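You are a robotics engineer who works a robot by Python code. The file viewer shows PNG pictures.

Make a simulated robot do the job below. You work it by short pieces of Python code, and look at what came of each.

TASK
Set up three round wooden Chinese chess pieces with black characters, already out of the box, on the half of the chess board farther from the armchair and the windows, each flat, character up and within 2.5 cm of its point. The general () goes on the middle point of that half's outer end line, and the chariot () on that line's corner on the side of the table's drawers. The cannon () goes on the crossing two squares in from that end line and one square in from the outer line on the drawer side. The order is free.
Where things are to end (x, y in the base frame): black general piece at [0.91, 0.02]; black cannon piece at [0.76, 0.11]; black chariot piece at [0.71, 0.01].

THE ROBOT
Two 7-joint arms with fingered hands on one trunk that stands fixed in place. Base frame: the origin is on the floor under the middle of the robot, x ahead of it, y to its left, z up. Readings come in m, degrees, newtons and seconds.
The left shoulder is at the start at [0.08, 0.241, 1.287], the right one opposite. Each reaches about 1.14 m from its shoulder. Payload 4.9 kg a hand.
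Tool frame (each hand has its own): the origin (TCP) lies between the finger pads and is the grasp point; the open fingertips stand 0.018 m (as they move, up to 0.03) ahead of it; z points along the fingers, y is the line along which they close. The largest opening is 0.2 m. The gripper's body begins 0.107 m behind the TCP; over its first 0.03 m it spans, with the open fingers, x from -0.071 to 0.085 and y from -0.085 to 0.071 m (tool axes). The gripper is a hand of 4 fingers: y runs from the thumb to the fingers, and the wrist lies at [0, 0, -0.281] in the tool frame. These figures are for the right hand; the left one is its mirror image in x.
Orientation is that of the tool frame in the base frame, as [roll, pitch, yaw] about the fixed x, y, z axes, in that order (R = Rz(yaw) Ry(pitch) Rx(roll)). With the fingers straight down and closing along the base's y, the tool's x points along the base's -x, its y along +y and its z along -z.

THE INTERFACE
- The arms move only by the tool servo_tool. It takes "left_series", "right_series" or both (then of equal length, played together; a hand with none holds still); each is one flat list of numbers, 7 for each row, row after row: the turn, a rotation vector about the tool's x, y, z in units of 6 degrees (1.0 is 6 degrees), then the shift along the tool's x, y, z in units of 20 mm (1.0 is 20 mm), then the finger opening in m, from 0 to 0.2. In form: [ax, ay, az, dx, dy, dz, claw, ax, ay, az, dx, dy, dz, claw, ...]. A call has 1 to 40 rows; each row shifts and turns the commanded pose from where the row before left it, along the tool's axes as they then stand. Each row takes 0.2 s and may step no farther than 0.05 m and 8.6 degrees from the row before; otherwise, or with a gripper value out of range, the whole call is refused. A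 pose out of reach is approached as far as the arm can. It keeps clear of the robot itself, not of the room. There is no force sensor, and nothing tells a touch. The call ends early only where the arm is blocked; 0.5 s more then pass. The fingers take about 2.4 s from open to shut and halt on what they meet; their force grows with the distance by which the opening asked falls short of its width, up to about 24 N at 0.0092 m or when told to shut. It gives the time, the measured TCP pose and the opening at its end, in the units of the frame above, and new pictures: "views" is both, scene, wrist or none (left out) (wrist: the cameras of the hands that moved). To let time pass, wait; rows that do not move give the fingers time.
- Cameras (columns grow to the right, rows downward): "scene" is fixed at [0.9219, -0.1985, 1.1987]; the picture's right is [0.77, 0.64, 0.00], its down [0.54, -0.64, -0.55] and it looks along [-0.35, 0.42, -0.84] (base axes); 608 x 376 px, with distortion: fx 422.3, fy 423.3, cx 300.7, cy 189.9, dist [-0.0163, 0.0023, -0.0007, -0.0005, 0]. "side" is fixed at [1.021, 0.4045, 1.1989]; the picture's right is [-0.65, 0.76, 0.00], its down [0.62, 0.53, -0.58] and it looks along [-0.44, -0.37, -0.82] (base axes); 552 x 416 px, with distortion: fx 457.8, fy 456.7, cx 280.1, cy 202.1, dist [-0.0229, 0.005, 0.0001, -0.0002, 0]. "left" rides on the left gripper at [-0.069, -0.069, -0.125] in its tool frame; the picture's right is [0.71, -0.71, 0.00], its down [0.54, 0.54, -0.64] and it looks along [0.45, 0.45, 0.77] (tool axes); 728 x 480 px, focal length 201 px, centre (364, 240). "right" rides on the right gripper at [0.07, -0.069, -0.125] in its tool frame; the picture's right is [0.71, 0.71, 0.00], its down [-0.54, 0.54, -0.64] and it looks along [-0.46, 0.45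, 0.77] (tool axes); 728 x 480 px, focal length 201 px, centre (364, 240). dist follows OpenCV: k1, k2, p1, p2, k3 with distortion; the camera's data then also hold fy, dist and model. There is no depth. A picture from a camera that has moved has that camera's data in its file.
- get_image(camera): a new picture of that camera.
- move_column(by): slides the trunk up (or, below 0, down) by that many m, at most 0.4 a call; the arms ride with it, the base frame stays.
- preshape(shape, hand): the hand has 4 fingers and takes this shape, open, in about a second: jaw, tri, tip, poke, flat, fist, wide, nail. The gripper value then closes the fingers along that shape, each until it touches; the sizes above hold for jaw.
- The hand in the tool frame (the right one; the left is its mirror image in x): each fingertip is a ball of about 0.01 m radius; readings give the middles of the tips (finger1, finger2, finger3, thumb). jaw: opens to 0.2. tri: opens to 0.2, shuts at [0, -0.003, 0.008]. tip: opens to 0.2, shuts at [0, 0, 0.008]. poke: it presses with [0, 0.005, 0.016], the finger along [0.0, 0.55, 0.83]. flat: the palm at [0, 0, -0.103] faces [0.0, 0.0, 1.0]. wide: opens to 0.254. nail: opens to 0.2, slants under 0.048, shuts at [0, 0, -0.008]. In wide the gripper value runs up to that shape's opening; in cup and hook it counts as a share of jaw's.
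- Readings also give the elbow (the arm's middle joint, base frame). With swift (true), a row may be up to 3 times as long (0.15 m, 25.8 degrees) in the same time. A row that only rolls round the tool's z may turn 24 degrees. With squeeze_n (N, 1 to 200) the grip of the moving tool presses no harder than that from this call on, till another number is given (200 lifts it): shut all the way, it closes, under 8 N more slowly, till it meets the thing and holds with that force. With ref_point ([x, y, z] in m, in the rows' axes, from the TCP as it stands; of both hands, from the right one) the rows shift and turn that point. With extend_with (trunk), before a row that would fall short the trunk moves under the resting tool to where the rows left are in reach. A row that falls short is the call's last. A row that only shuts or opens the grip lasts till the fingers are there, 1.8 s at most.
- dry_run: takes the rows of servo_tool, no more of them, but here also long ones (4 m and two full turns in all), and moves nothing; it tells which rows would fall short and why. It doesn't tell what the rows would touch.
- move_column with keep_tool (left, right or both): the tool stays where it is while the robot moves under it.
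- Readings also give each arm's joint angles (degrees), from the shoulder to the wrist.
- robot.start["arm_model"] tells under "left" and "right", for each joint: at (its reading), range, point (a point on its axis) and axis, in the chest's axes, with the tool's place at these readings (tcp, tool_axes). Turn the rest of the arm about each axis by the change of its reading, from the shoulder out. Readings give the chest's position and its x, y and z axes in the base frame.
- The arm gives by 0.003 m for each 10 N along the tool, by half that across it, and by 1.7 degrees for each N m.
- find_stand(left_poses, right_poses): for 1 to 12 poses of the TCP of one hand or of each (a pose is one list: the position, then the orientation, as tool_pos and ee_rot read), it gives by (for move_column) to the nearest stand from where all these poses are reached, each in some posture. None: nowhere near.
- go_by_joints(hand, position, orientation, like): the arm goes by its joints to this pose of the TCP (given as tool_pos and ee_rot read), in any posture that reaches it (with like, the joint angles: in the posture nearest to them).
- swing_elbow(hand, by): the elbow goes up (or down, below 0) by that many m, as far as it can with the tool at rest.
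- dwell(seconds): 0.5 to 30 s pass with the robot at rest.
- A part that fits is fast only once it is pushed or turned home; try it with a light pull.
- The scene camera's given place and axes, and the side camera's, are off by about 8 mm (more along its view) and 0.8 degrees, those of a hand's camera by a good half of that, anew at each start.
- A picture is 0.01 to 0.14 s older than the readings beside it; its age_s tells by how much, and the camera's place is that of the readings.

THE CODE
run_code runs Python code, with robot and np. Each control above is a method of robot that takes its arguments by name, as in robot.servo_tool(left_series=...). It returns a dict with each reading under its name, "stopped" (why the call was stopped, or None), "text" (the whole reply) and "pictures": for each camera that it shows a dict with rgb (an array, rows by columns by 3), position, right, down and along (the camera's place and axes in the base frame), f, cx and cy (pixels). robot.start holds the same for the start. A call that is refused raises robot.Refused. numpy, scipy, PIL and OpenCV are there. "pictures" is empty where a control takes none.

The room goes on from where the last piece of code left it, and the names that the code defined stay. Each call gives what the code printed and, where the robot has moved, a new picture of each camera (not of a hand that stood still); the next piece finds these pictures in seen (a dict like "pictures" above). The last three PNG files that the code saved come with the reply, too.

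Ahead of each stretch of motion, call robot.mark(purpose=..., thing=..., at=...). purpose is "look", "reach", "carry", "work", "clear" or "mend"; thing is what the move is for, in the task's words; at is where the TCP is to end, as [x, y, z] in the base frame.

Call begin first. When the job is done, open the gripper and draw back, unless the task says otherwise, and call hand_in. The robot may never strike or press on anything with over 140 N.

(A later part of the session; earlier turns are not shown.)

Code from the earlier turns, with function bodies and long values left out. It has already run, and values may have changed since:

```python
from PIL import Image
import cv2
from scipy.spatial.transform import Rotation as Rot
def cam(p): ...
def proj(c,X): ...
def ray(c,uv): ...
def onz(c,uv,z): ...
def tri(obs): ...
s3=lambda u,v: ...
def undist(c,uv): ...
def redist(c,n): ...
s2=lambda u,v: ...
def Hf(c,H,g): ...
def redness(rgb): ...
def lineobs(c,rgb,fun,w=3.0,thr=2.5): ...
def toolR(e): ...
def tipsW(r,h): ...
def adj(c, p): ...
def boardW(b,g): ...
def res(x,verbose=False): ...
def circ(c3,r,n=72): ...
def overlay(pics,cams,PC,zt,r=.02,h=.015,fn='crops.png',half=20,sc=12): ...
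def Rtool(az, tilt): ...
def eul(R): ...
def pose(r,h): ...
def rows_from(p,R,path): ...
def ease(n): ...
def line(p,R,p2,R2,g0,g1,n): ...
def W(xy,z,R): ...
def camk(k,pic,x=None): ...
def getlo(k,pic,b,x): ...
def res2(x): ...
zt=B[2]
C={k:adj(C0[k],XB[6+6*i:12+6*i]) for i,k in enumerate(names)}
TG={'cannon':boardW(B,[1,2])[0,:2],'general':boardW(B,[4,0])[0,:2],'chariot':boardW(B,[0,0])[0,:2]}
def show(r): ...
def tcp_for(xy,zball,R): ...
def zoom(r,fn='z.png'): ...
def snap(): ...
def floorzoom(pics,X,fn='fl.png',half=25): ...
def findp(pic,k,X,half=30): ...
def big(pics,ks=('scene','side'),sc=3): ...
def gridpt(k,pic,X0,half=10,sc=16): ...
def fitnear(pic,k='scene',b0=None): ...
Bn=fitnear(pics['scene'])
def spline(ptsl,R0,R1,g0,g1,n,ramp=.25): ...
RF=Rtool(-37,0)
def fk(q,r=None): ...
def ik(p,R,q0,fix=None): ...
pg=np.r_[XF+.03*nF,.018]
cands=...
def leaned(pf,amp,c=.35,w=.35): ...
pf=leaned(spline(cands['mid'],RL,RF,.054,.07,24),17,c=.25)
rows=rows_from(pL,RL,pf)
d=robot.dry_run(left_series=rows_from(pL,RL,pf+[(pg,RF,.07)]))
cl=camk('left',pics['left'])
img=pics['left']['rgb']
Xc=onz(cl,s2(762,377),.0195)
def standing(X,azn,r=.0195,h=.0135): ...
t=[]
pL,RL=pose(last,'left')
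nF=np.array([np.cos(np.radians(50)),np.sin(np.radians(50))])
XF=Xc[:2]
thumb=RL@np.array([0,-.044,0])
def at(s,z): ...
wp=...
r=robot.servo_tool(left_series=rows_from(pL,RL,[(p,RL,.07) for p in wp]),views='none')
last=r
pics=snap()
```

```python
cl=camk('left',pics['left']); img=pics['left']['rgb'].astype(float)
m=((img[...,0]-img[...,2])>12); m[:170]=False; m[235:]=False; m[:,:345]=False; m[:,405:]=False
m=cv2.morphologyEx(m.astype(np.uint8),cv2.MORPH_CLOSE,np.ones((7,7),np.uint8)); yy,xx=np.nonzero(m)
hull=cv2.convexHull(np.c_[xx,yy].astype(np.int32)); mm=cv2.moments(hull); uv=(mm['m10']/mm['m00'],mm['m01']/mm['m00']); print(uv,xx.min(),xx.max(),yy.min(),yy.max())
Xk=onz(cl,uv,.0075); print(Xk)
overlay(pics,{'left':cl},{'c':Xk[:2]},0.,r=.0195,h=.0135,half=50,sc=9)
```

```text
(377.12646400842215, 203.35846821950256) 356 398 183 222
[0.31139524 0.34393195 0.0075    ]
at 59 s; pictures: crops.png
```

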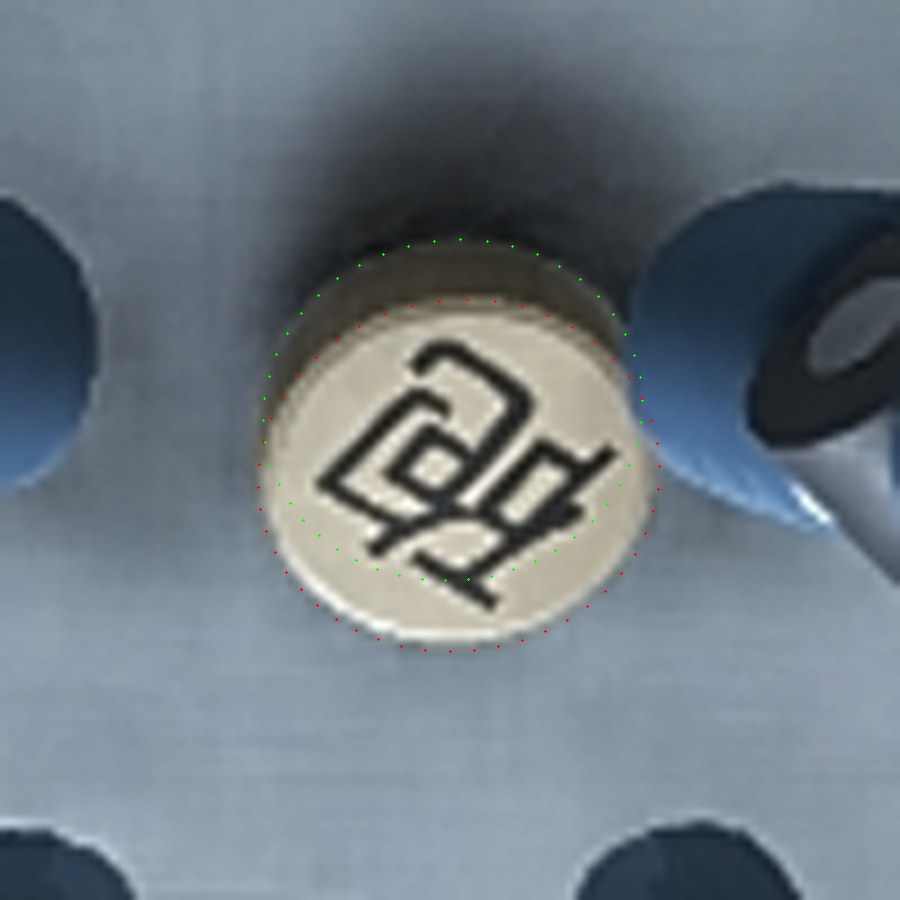

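```python
pL,RL=pose(last,'left')
goal=np.array([.3114,.3437,.0175])
robot.mark(purpose="mend",thing="black cannon piece",at=[float(x) for x in goal])
sx=[.3,.7,.95,1,1]; sz=[.08,.3,.6,.87,1]; gs=[.07,.064,.058,.052,.048]
path=[(np.r_[pL[:2]+(goal-pL)[:2]*a,pL[2]+(goal[2]-pL[2])*b],RF,g) for a,b,g in zip(sx,sz,gs)]
r=robot.servo_tool(left_series=rows_from(pL,RL,path),views='none'); last=r; show(r)
pics=snap(); zoom(pics)
overlay(pics,{'left':camk('left',pics['left'])},{'c':goal[:2]},0.,r=.0195,h=.0135,half=70,sc=7)
```

```text
stopped None
clock 60.4
left_tool_pos [0.3124, 0.3421, 0.0182]
left_ee_rot [-179.8, 0.2, 143.2]
left_grip_width 0.0508
left_fingertips [[-0.0311, 0.0004, 0.006], [-0.0003, 0.0297, 0.0067], [0.0286, -0.0009, 0.0071], [0.0001, -0.0321, 0.0075]]
left_joint angles [7.8, -16.5, 9.4, 76.1, 3.4, -59.9, 34.7]
left_elbow [-0.0084, 0.2334, 0.5436]
chest position [0.002, -0.0002, 0.9827]
tips [[0.3375, 0.3238, 0.0123], [0.3304, 0.3657, 0.0114], [0.289, 0.3585, 0.011], [0.2931, 0.3164, 0.0108]]
at 60 s; pictures: scene, left, side, z.png, crops.png
```

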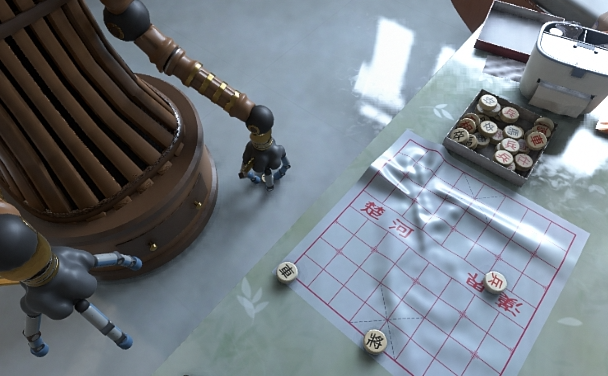

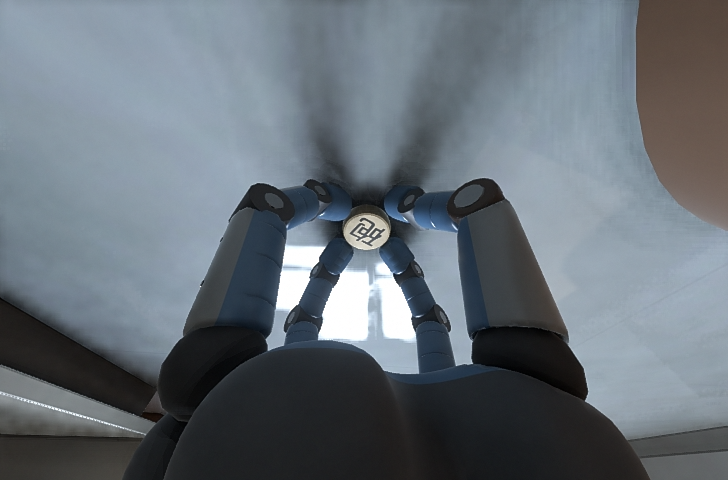

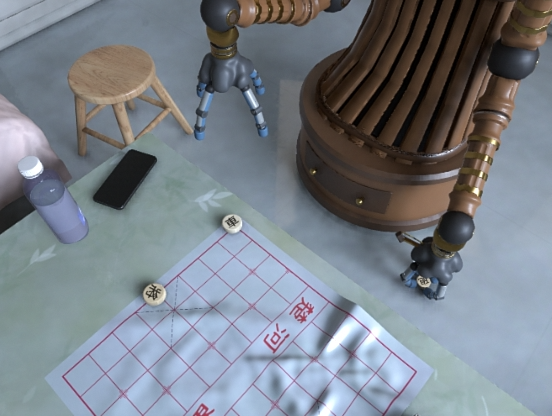

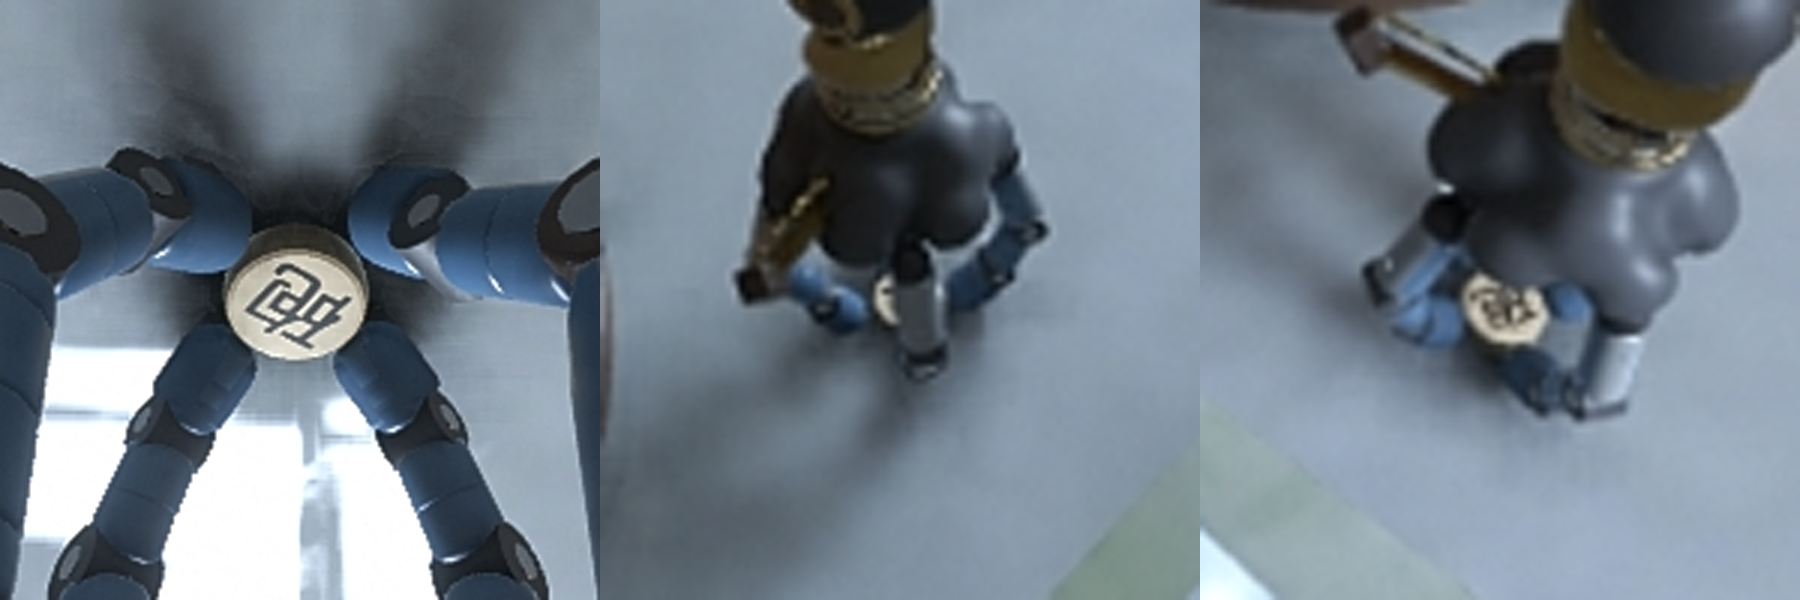

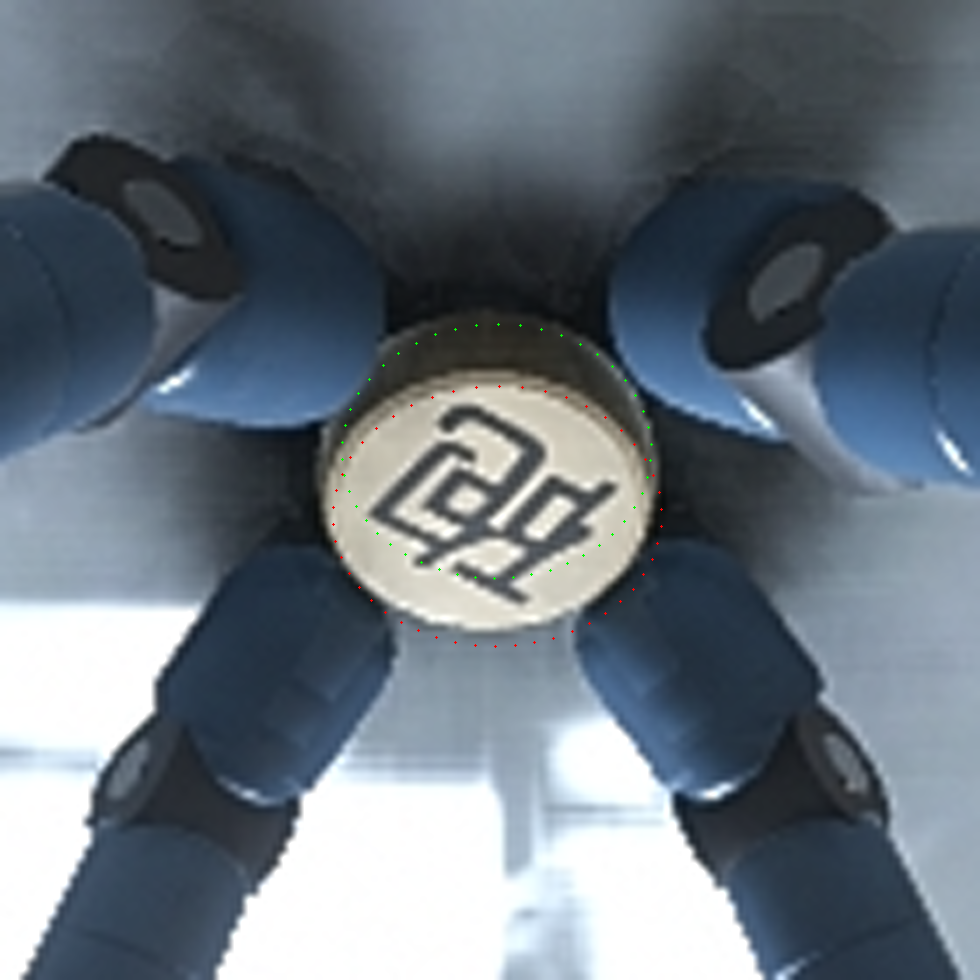

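```python
pL,RL=pose(last,'left')
q=pL+[0,0,.0005]
r=robot.servo_tool(left_series=rows_from(pL,RL,[(q,RL,0),(q,RL,0),(q,RL,0)]),squeeze_n=5,views='none'); last=r; show(r)
if r['left_grip_width']>.03:
    robot.mark(purpose="carry",thing="black cannon piece",at=[.7565,.110,float(zt+.020)])
    pL,RL=pose(last,'left')
    path=[(pL+d,RL,0) for d in np.array([[0,0,.003],[0,0,.009],[.001,0,.017],[.003,0,.024]])]
    r=robot.servo_tool(left_series=rows_from(pL,RL,path),views='none'); last=r; show(r)
    pics=snap(); zoom(pics)
    Bn=fitnear(pics['scene'],b0=Bn); now=boardW(Bn,[[0,0],[4,0],[1,2]]); print(now.round(4))
    aimK=(now[2,:2]+TG['cannon'])/2; print(aimK)
    pL,RL=pose(last,'left'); RK=Rtool(-20,0)
    pf=spline([pL,[.39,.33,.19],[.49,.27,.39],[.60,.195,.488],[.69,.145,.490],[*aimK,.466]],RL,RK,0,0,34,ramp=.25)
    Pn=np.array([pL]+[p for p,_,_ in pf]); s=np.cumsum(np.linalg.norm(np.diff(Pn,axis=0),axis=1)); s/=s[-1]; out=[]
    for (p,R_,g),x in zip(pf,s):
        b=np.sin(np.pi/2*max(0,x-.15)/.5)**2 if x<.65 else np.cos(np.pi/2*(x-.65)/.35)**2
        az=np.arctan2(p[1]-.24,p[0]-.08); ax=np.array([np.sin(az),-np.cos(az),0])
        out.append((p,Rot.from_rotvec(ax*np.radians(17*b)).as_matrix()@R_,g))
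    pfK=out; q=np.array(last['left_joint angles'],float)
    for p,R_,g in pfK[::2]:
        q,e=ik(p,R_,q,(2,0)); print(p.round(3),q.round(0),round(e,2))
    d=robot.dry_run(left_series=rows_from(pL,RL,pfK+[(np.r_[aimK,.45],RK,0)])); print(d['text'])
```

```text
stopped None
clock 61.6
left_tool_pos [0.3121, 0.3432, 0.0179]
left_ee_rot [-179.9, 0.1, 143.2]
left_grip_width 0.0441
left_fingertips [[-0.0292, -0.0002, 0.0073], [-0.0001, 0.0286, 0.0073], [0.0277, 0.0, 0.0069], [-0.0006, -0.0292, 0.0074]]
left_joint angles [7.8, -16.5, 9.3, 76.2, 3.2, -59.9, 34.9]
left_elbow [-0.0084, 0.2334, 0.5436]
chest position [0.0021, 0.0, 0.9827]
tips [[0.3354, 0.3255, 0.0107], [0.3293, 0.366, 0.0106], [0.2899, 0.3598, 0.011], [0.2951, 0.3194, 0.0106]]
stopped None
clock 62.9
left_tool_pos [0.314, 0.3422, 0.0408]
left_ee_rot [180.0, 0.2, 143.3]
left_grip_width 0.0437
left_fingertips [[-0.0292, -0.0002, 0.0073], [0.0002, 0.0275, 0.0061], [0.0276, -0.0014, 0.0062], [-0.0006, -0.0292, 0.0074]]
left_joint angles [7.9, -18.1, 9.0, 81.3, 3.2, -63.4, 35.3]
left_elbow [-0.0206, 0.2345, 0.5438]
chest position [0.0021, 0.0, 0.9827]
tips [[0.3373, 0.3246, 0.0336], [0.3303, 0.3644, 0.0347], [0.2911, 0.3576, 0.0345], [0.2971, 0.3184, 0.0334]]
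scene 33 0.37
[[0.7023 0.0166 0.4304]
 [0.8997 0.011  0.4304]
 [0.7543 0.1113 0.4304]]
[0.75670118 0.1099425 ]
[0.315 0.342 0.043] [ 24. -18.   0.  81.   0. -64.  30.] 0.0
[0.324 0.341 0.06 ] [ 23. -18.  -0.  84.   0. -66.  31.] 0.0
[0.341 0.34  0.092] [ 21. -18.  -0.  89.   0. -71.  34.] 0.0
[0.363 0.336 0.134] [ 19. -18.  -0.  95.   0. -78.  37.] 0.0
[0.386 0.331 0.182] [ 17. -17.  -0. 101.   0. -84.  40.] 0.0
[0.408 0.323 0.23 ] [ 14. -17.  -0. 108.   0. -88.  44.] 0.0
[0.43  0.312 0.277] [ 12. -17.  -0. 114.   0. -92.  48.] 0.0
[0.452 0.297 0.324] [  9. -16.  -0. 120.   0. -94.  52.] 0.0
[0.477 0.28  0.369] [  6. -14.  -0. 124.   0. -97.  56.] 0.0
[0.505 0.259 0.411] [   3.  -10.   -0.  127.    0. -100.   60.] 0.0
[0.538 0.235 0.449] [  -1.   -5.   -0.  127.    0. -105.   65.] 0.0
[0.576 0.21  0.477] [  -4.    3.   -0.  123.    0. -110.   69.] 0.0
[0.62  0.184 0.493] [  -6.   12.   -0.  115.    0. -115.   72.] 0.19
[0.667 0.157 0.494] [  -8.   20.   -0.  103.    0. -115.   76.] 1.27
[0.708 0.135 0.485] [  -9.   27.   -0.   90.    0. -115.   78.] 0.69
[0.739 0.119 0.474] [ -10.   32.    0.   81.    0. -113.   80.] 0.0
[0.755 0.111 0.467] [ -11.   34.    0.   77.    0. -111.   81.] 0.0
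every row is in reach
left fingertips at the last pose, as now bent (base frame): [[0.784, 0.099, 0.444], [0.766, 0.135, 0.445], [0.73, 0.118, 0.445], [0.746, 0.082, 0.444]]
at 63 s; pictures: scene, left, side, z.png
```

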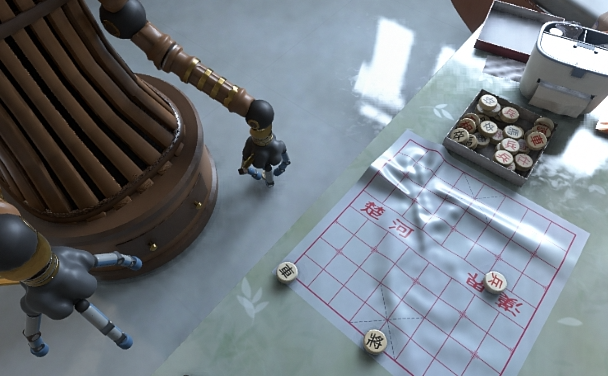

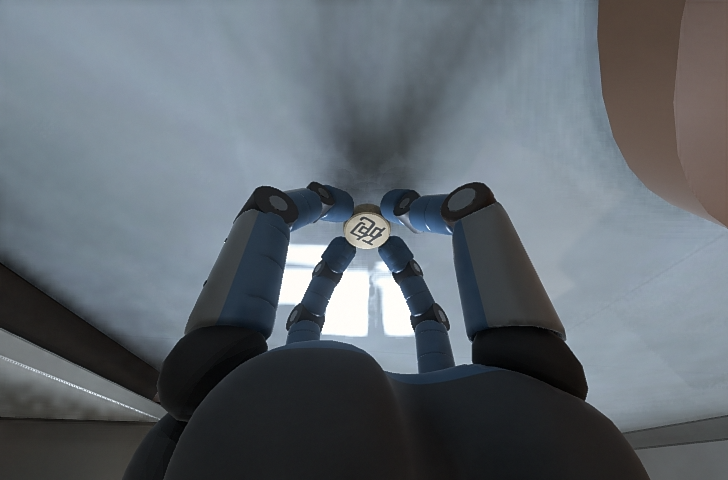

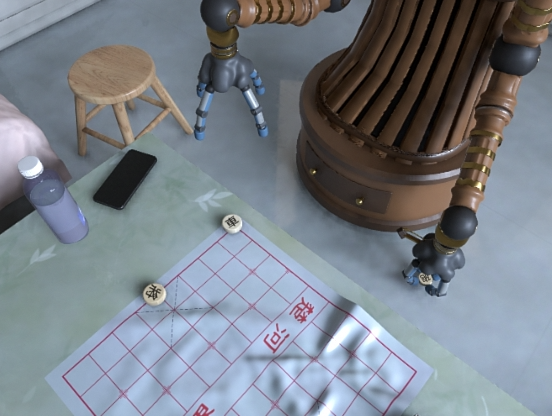

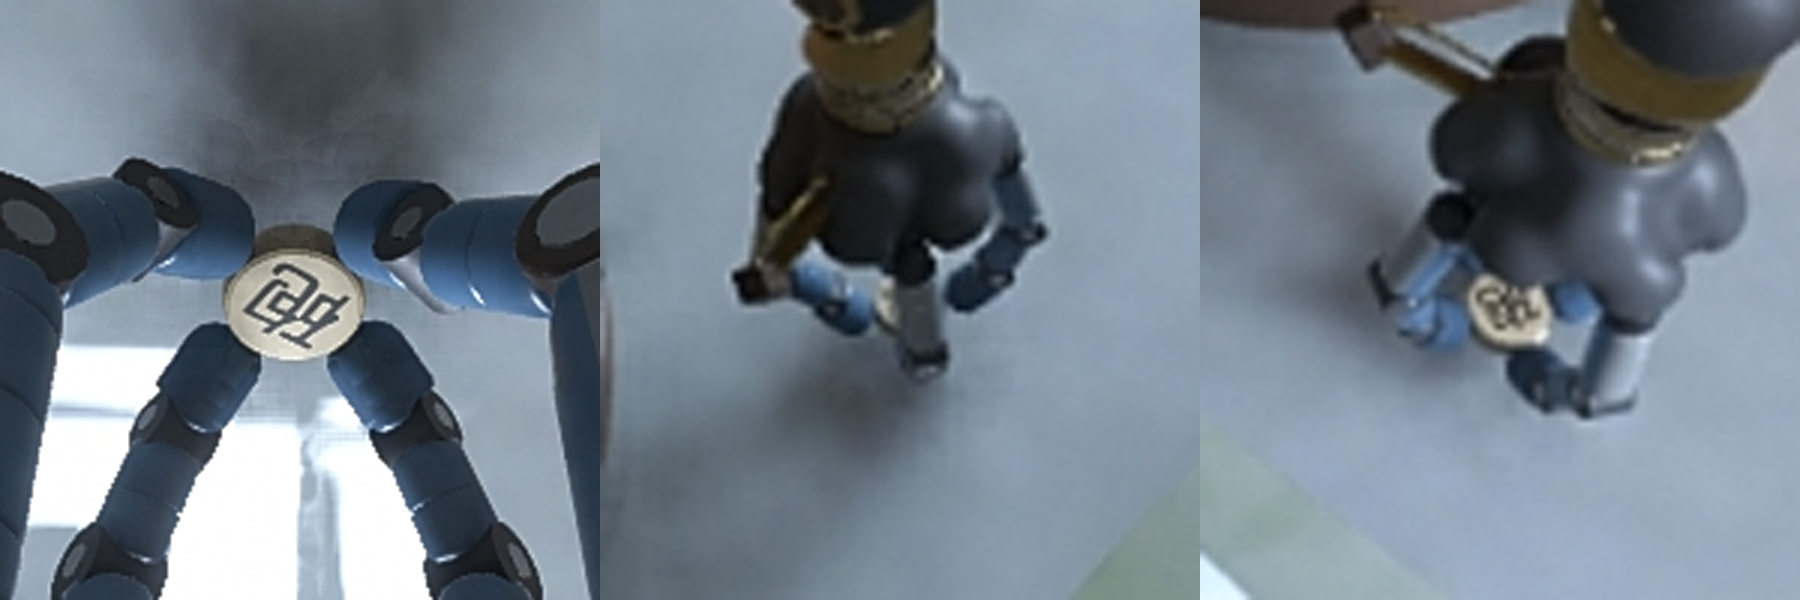

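```python
pL,RL=pose(last,'left')
pf=spline([pL,[.39,.33,.19],[.49,.27,.385],[.60,.195,.482],[.69,.145,.484],[*aimK,.462]],RL,RK,0,0,36,ramp=.28)
Pn=np.array([pL]+[p for p,_,_ in pf]); s=np.cumsum(np.linalg.norm(np.diff(Pn,axis=0),axis=1)); s/=s[-1]; out=[]
for (p,R_,g),x in zip(pf,s):
    b=np.sin(np.pi/2*max(0,x-.2)/.55)**2 if x<.75 else np.cos(np.pi/2*(x-.75)/.25)**2
    az=np.arctan2(p[1]-.24,p[0]-.08); ax=np.array([np.sin(az),-np.cos(az),0])
    out.append((p,Rot.from_rotvec(ax*np.radians(17*b)).as_matrix()@R_,g))
pfK=out; q=np.array(last['left_joint angles'],float)
for p,R_,g in pfK[18::2]:
    q,e=ik(p,R_,q,(2,0)); print(p.round(3),q.round(0),round(e,2))
rows=rows_from(pL,RL,pfK)
d=robot.dry_run(left_series=rows); print(d['text'])
if 'every row is in reach' in d['text']:
    r=robot.servo_tool(left_series=rows,views='none'); last=r; show(r)
    pics=snap(); zoom(pics)
```

```text
[0.491 0.269 0.386] [   4.  -10.    0.  124.    0. -102.   58.] 0.0
[0.52  0.248 0.425] [   1.   -7.   -0.  125.    0. -105.   62.] 0.0
[0.554 0.224 0.457] [  -2.   -2.   -0.  125.    0. -107.   67.] 0.0
[0.593 0.199 0.48 ] [  -5.    4.   -0.  122.    0. -109.   70.] 0.0
[0.637 0.174 0.489] [  -7.   12.   -0.  114.    0. -111.   74.] 0.0
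[0.68  0.15  0.486] [  -9.   21.   -0.  101.    0. -114.   77.] 0.0
[0.716 0.131 0.477] [ -10.   28.   -0.   89.    0. -114.   79.] 0.0
[0.742 0.118 0.468] [ -10.   32.    0.   80.    0. -112.   80.] 0.0
[0.755 0.111 0.463] [ -11.   34.    0.   76.    0. -111.   81.] 0.0
every row is in reach
left fingertips at the last pose, as now bent (base frame): [[0.783, 0.099, 0.456], [0.766, 0.135, 0.457], [0.73, 0.117, 0.457], [0.746, 0.082, 0.456]]
stopped None
clock 70.6
left_tool_pos [0.7565, 0.1081, 0.4639]
left_ee_rot [180.0, 0.0, 159.7]
left_grip_width 0.0444
left_fingertips [[-0.0292, 0.0002, 0.0063], [0.0002, 0.0275, 0.0061], [0.0278, 0.0002, 0.0068], [-0.0007, -0.0285, 0.0074]]
left_joint angles [-6.6, 34.6, -7.2, 76.7, 4.3, -110.8, 83.8]
left_elbow [0.3644, 0.2059, 0.6356]
chest position [0.0024, -0.0006, 0.9827]
tips [[0.784, 0.0982, 0.4576], [0.7659, 0.134, 0.4578], [0.7305, 0.1179, 0.4571], [0.7473, 0.0811, 0.4565]]
at 71 s; pictures: scene, left, side, z.png
```

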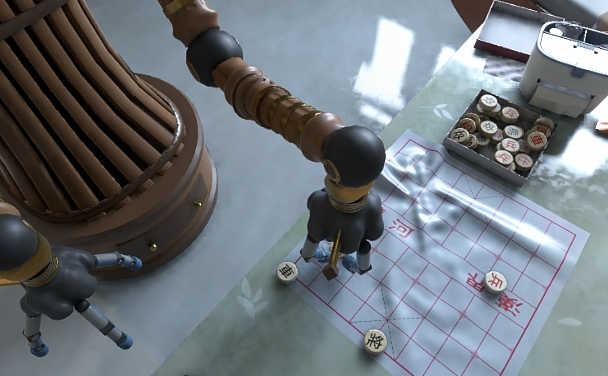

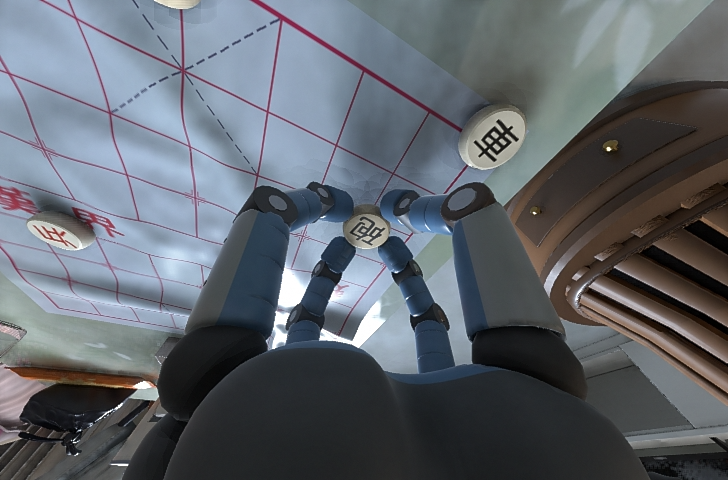

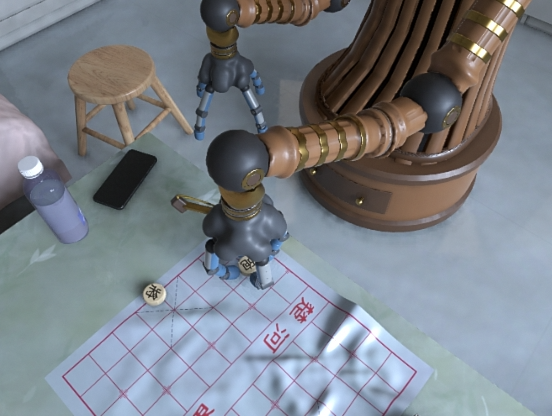

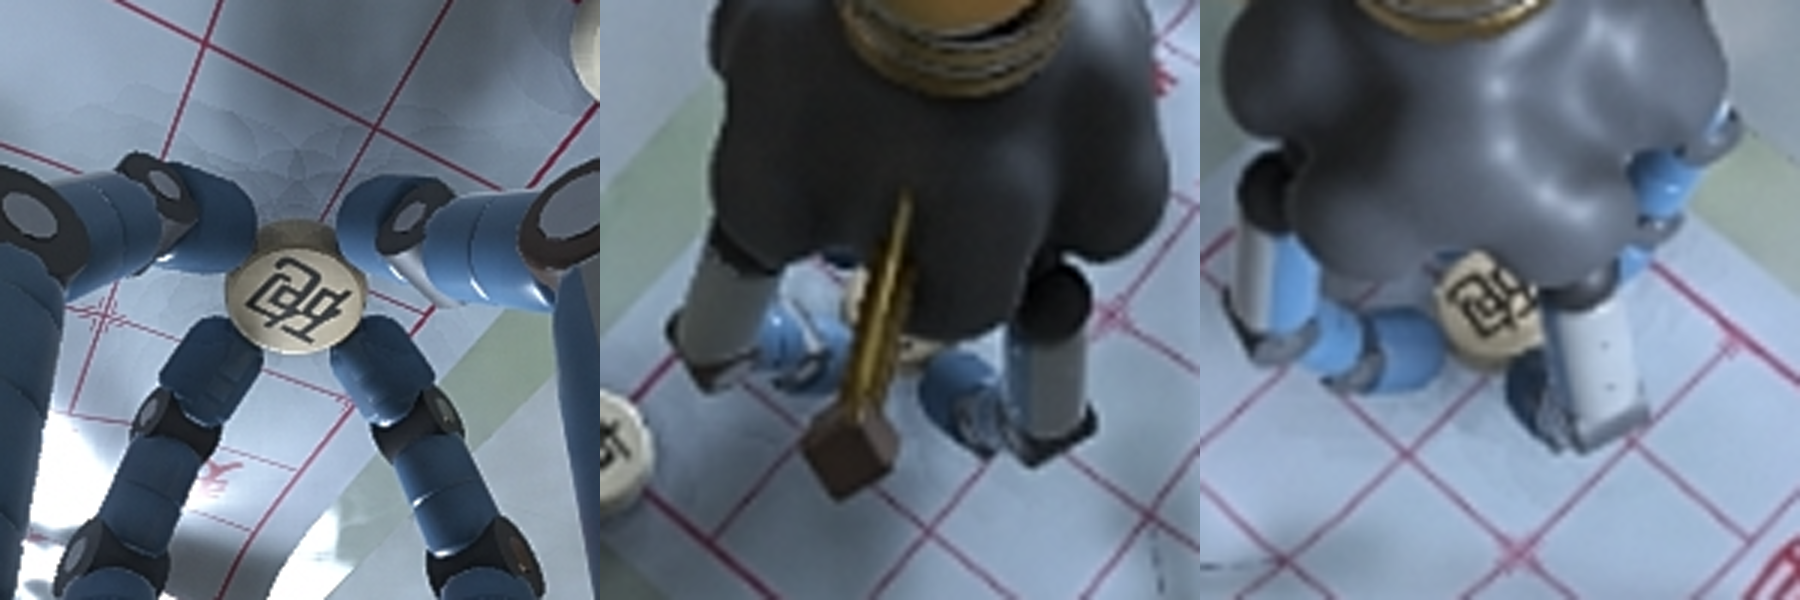

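```python
pL,RL=pose(last,'left')
q=np.r_[aimK,.4508]
r=robot.servo_tool(left_series=rows_from(pL,RL,[(pL+(q-pL)*s,RL,0) for s in (.35,.78,1)]),views='none'); last=r; show(r)
pL,RL=pose(last,'left')
robot.mark(purpose="clear",thing="black cannon piece",at=[float(pL[0]),float(pL[1]),.478])
path=[(pL,RL,.054),(pL,RL,.054)]+[(pL+[0,0,d],RL,.06) for d in [.005,.013,.022,.027]]
r=robot.servo_tool(left_series=rows_from(pL,RL,path),views='none'); last=r; show(r)
pics=snap(); zoom(pics); big(pics,('scene','side'))
```

```text
stopped None
clock 72.4
left_tool_pos [0.7584, 0.1107, 0.4496]
left_ee_rot [180.0, 0.0, 159.7]
left_grip_width 0.0445
left_fingertips [[-0.0292, 0.0002, 0.0063], [0.0002, 0.0275, 0.0061], [0.0278, 0.0002, 0.0068], [-0.0007, -0.0285, 0.0074]]
left_joint angles [-6.5, 34.1, -7.1, 75.7, 4.2, -109.3, 83.5]
left_elbow [0.362, 0.1985, 0.6339]
chest position [0.0024, -0.0006, 0.9826]
tips [[0.7859, 0.1008, 0.4433], [0.7678, 0.1366, 0.4435], [0.7324, 0.1205, 0.4428], [0.7492, 0.0837, 0.4422]]
stopped None
clock 74.6
left_tool_pos [0.757, 0.11, 0.4767]
left_ee_rot [180.0, 0.0, 159.7]
left_grip_width 0.0592
left_fingertips [[-0.0399, 0.0001, 0.0084], [0.0002, 0.0391, 0.0082], [0.0389, -0.0001, 0.0072], [-0.0004, -0.0395, 0.008]]
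left_joint angles [-6.6, 35.0, -6.9, 77.9, 4.2, -112.4, 83.6]
left_elbow [0.3684, 0.2003, 0.6358]
chest position [0.0024, -0.0006, 0.9827]
tips [[0.7945, 0.0963, 0.4683], [0.7704, 0.1467, 0.4685], [0.7205, 0.1234, 0.4695], [0.7437, 0.0728, 0.4687]]
at 75 s; pictures: scene, left, side, z.png, scene_big.png, side_big.png
```

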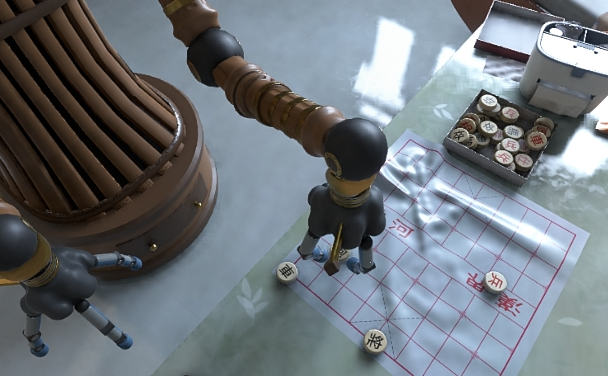

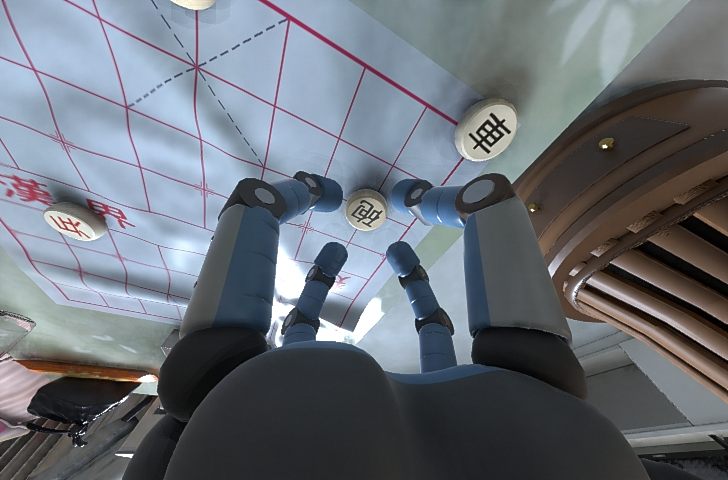

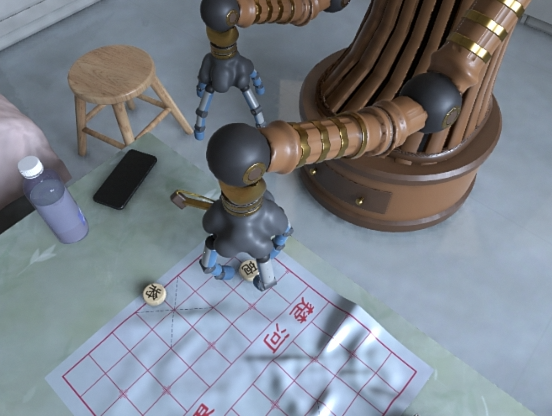

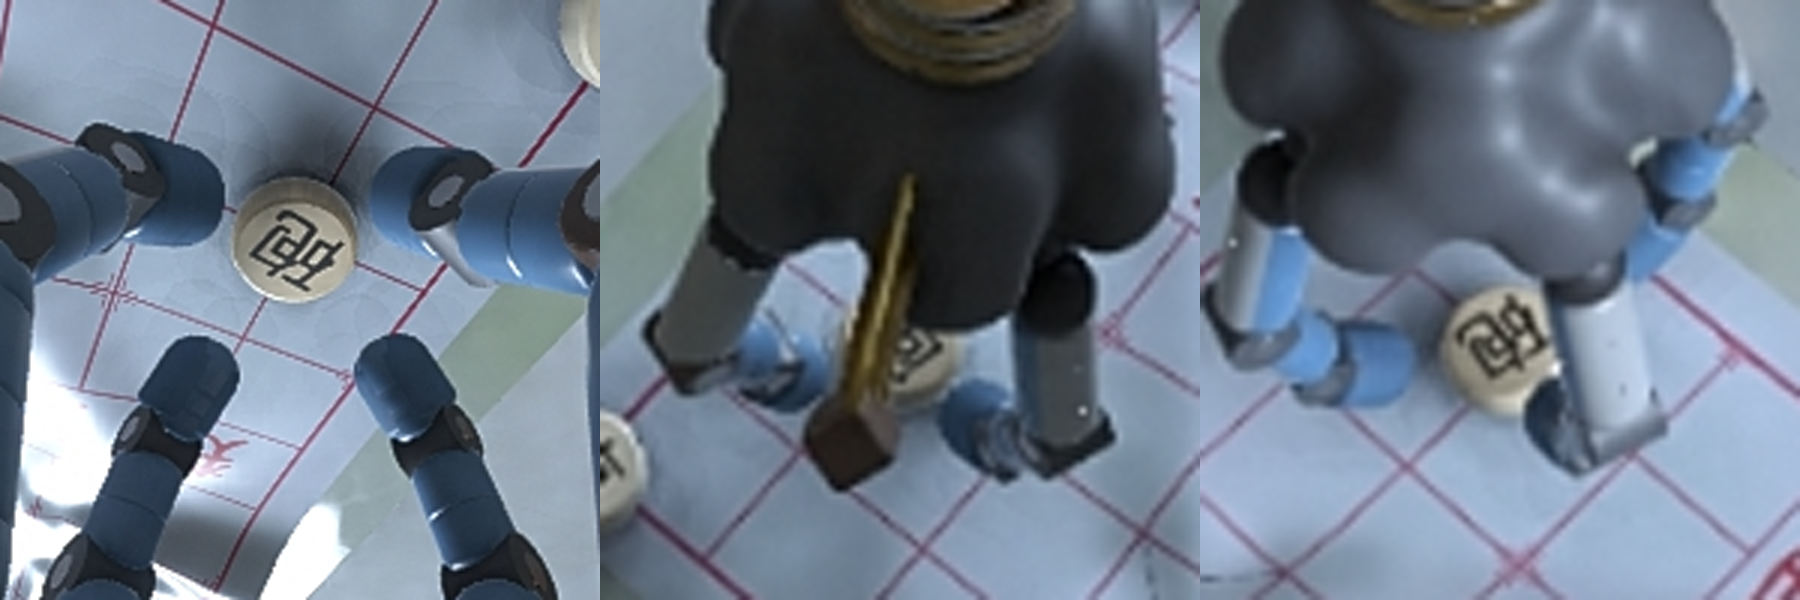

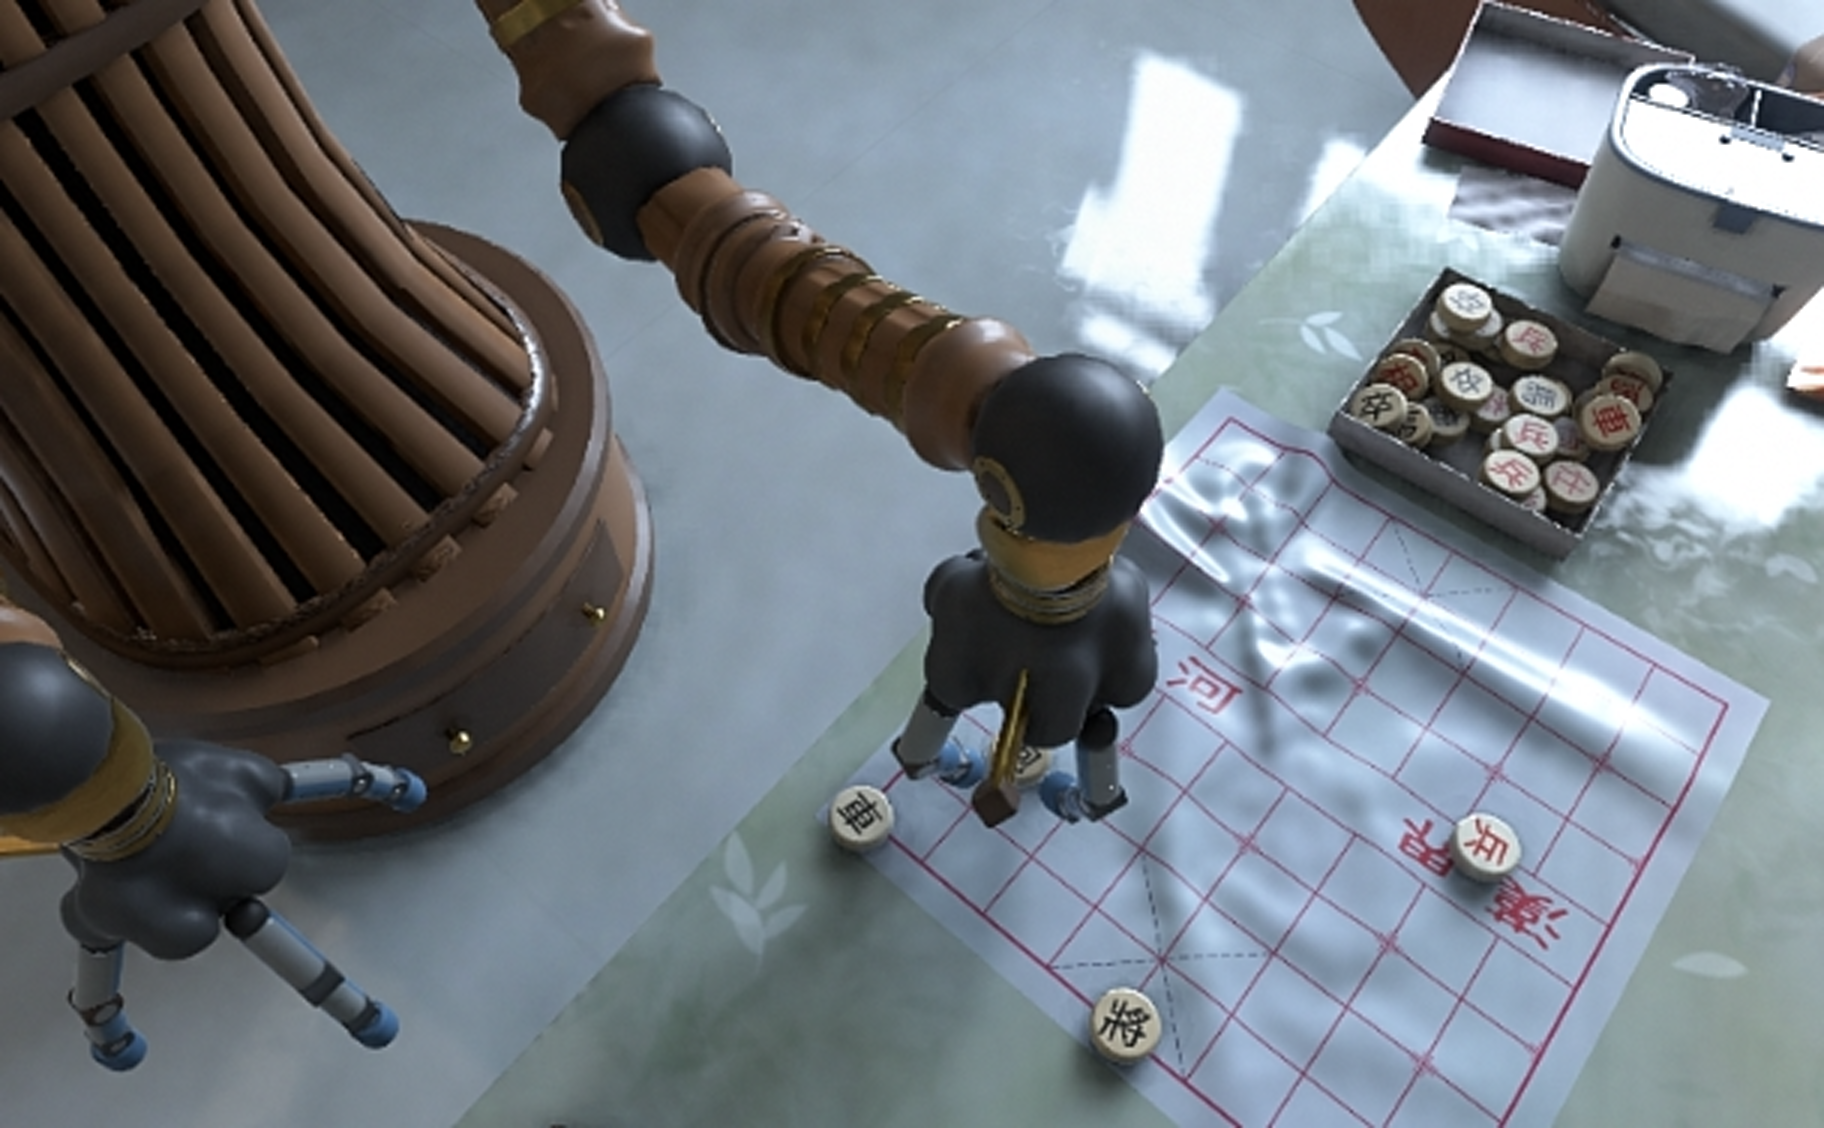

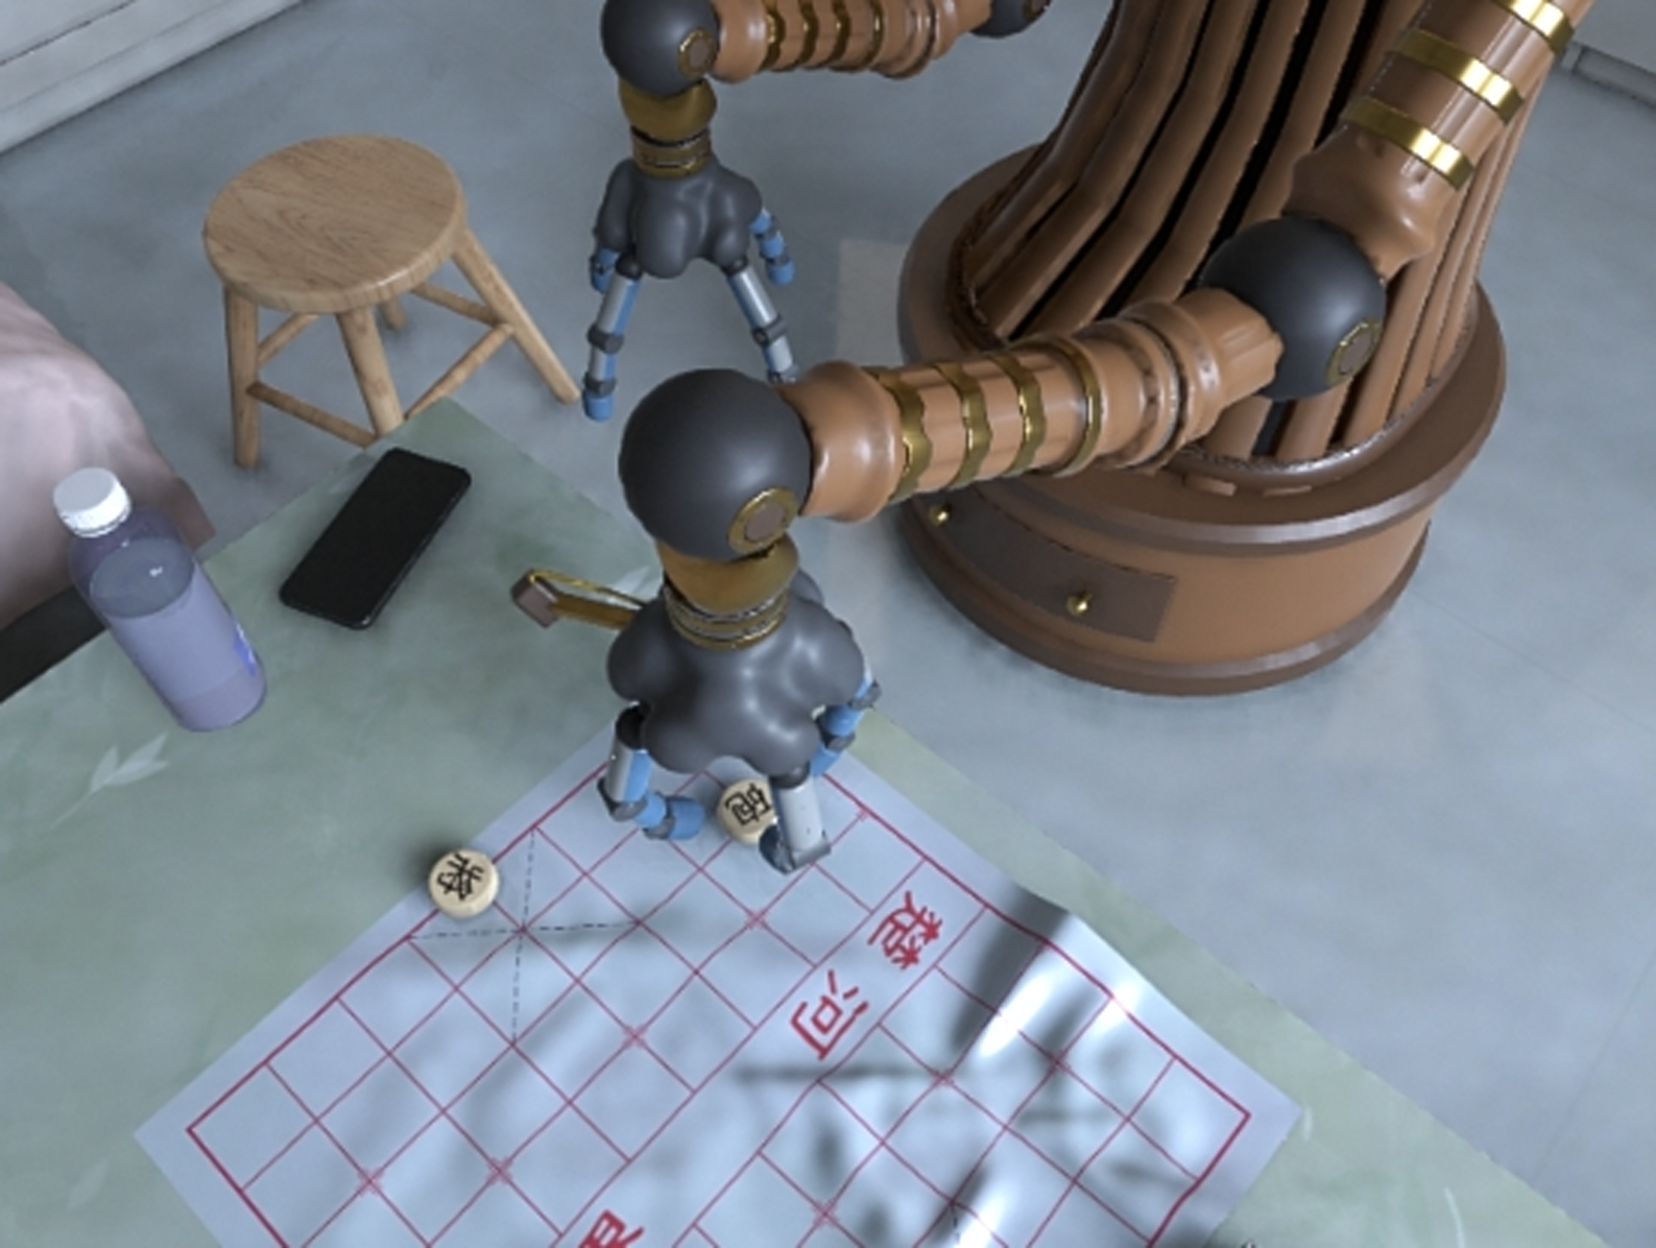

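```python
pL,RL=pose(last,'left')
end=np.array([.60,.20,.56]); az=np.arctan2(end[1]-.24,end[0]-.08)
Re=Rot.from_rotvec(np.array([np.sin(az),-np.cos(az),0])*np.radians(27)).as_matrix()@RL
n=10
path=line(pL,RL,end,Re,.06,.2,n)
path=[(p+[0,0,.012*np.sin(np.pi*s)],R_,.06+.14*min(1,(i+1)/8)) for i,((p,R_,g),s) in enumerate(zip(path,ease(n)))]
tipz=[min((p+R_@np.array(v)*1)[2] for v in [[g/2+.01,0,.008],[-g/2-.01,0,.008],[0,g/2+.01,.008],[0,-g/2-.01,.008]]) for p,R_,g in path]; print(np.round(tipz,3))
rows=rows_from(pL,RL,path)
d=robot.dry_run(left_series=rows); print(d['text'])
if 'every row is in reach' in d['text']:
    robot.mark(purpose="clear",thing="black cannon piece",at=[float(x) for x in end])
    r=robot.servo_tool(left_series=rows,views='none'); last=r; show(r)
pics=snap(); big(pics,('scene','side'))
```

```text
[0.471 0.478 0.487 0.497 0.504 0.507 0.507 0.505 0.505 0.505]
every row is in reach
left fingertips at the last pose, as now bent (base frame): [[0.637, 0.186, 0.57], [0.615, 0.237, 0.558], [0.57, 0.213, 0.536], [0.59, 0.162, 0.548]]
stopped None
clock 77.3
left_tool_pos [0.5987, 0.2005, 0.5599]
left_ee_rot [172.3, 25.9, 158.0]
left_grip_width 0.187
left_fingertips [[-0.1078, -0.0003, 0.0077], [0.0005, 0.1083, 0.0076], [0.1086, -0.0002, 0.0071], [-0.0001, -0.1062, 0.0085]]
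left_joint angles [22.3, 5.4, -28.0, 131.9, 1.9, -109.6, 77.0]
left_elbow [0.1595, 0.2506, 0.5394]
chest position [0.0022, -0.0012, 0.9825]
tips [[0.692, 0.1636, 0.6001], [0.636, 0.3023, 0.566], [0.5113, 0.2366, 0.5061], [0.569, 0.1002, 0.5396]]
at 77 s; pictures: scene, left, side, scene_big.png, side_big.png
```

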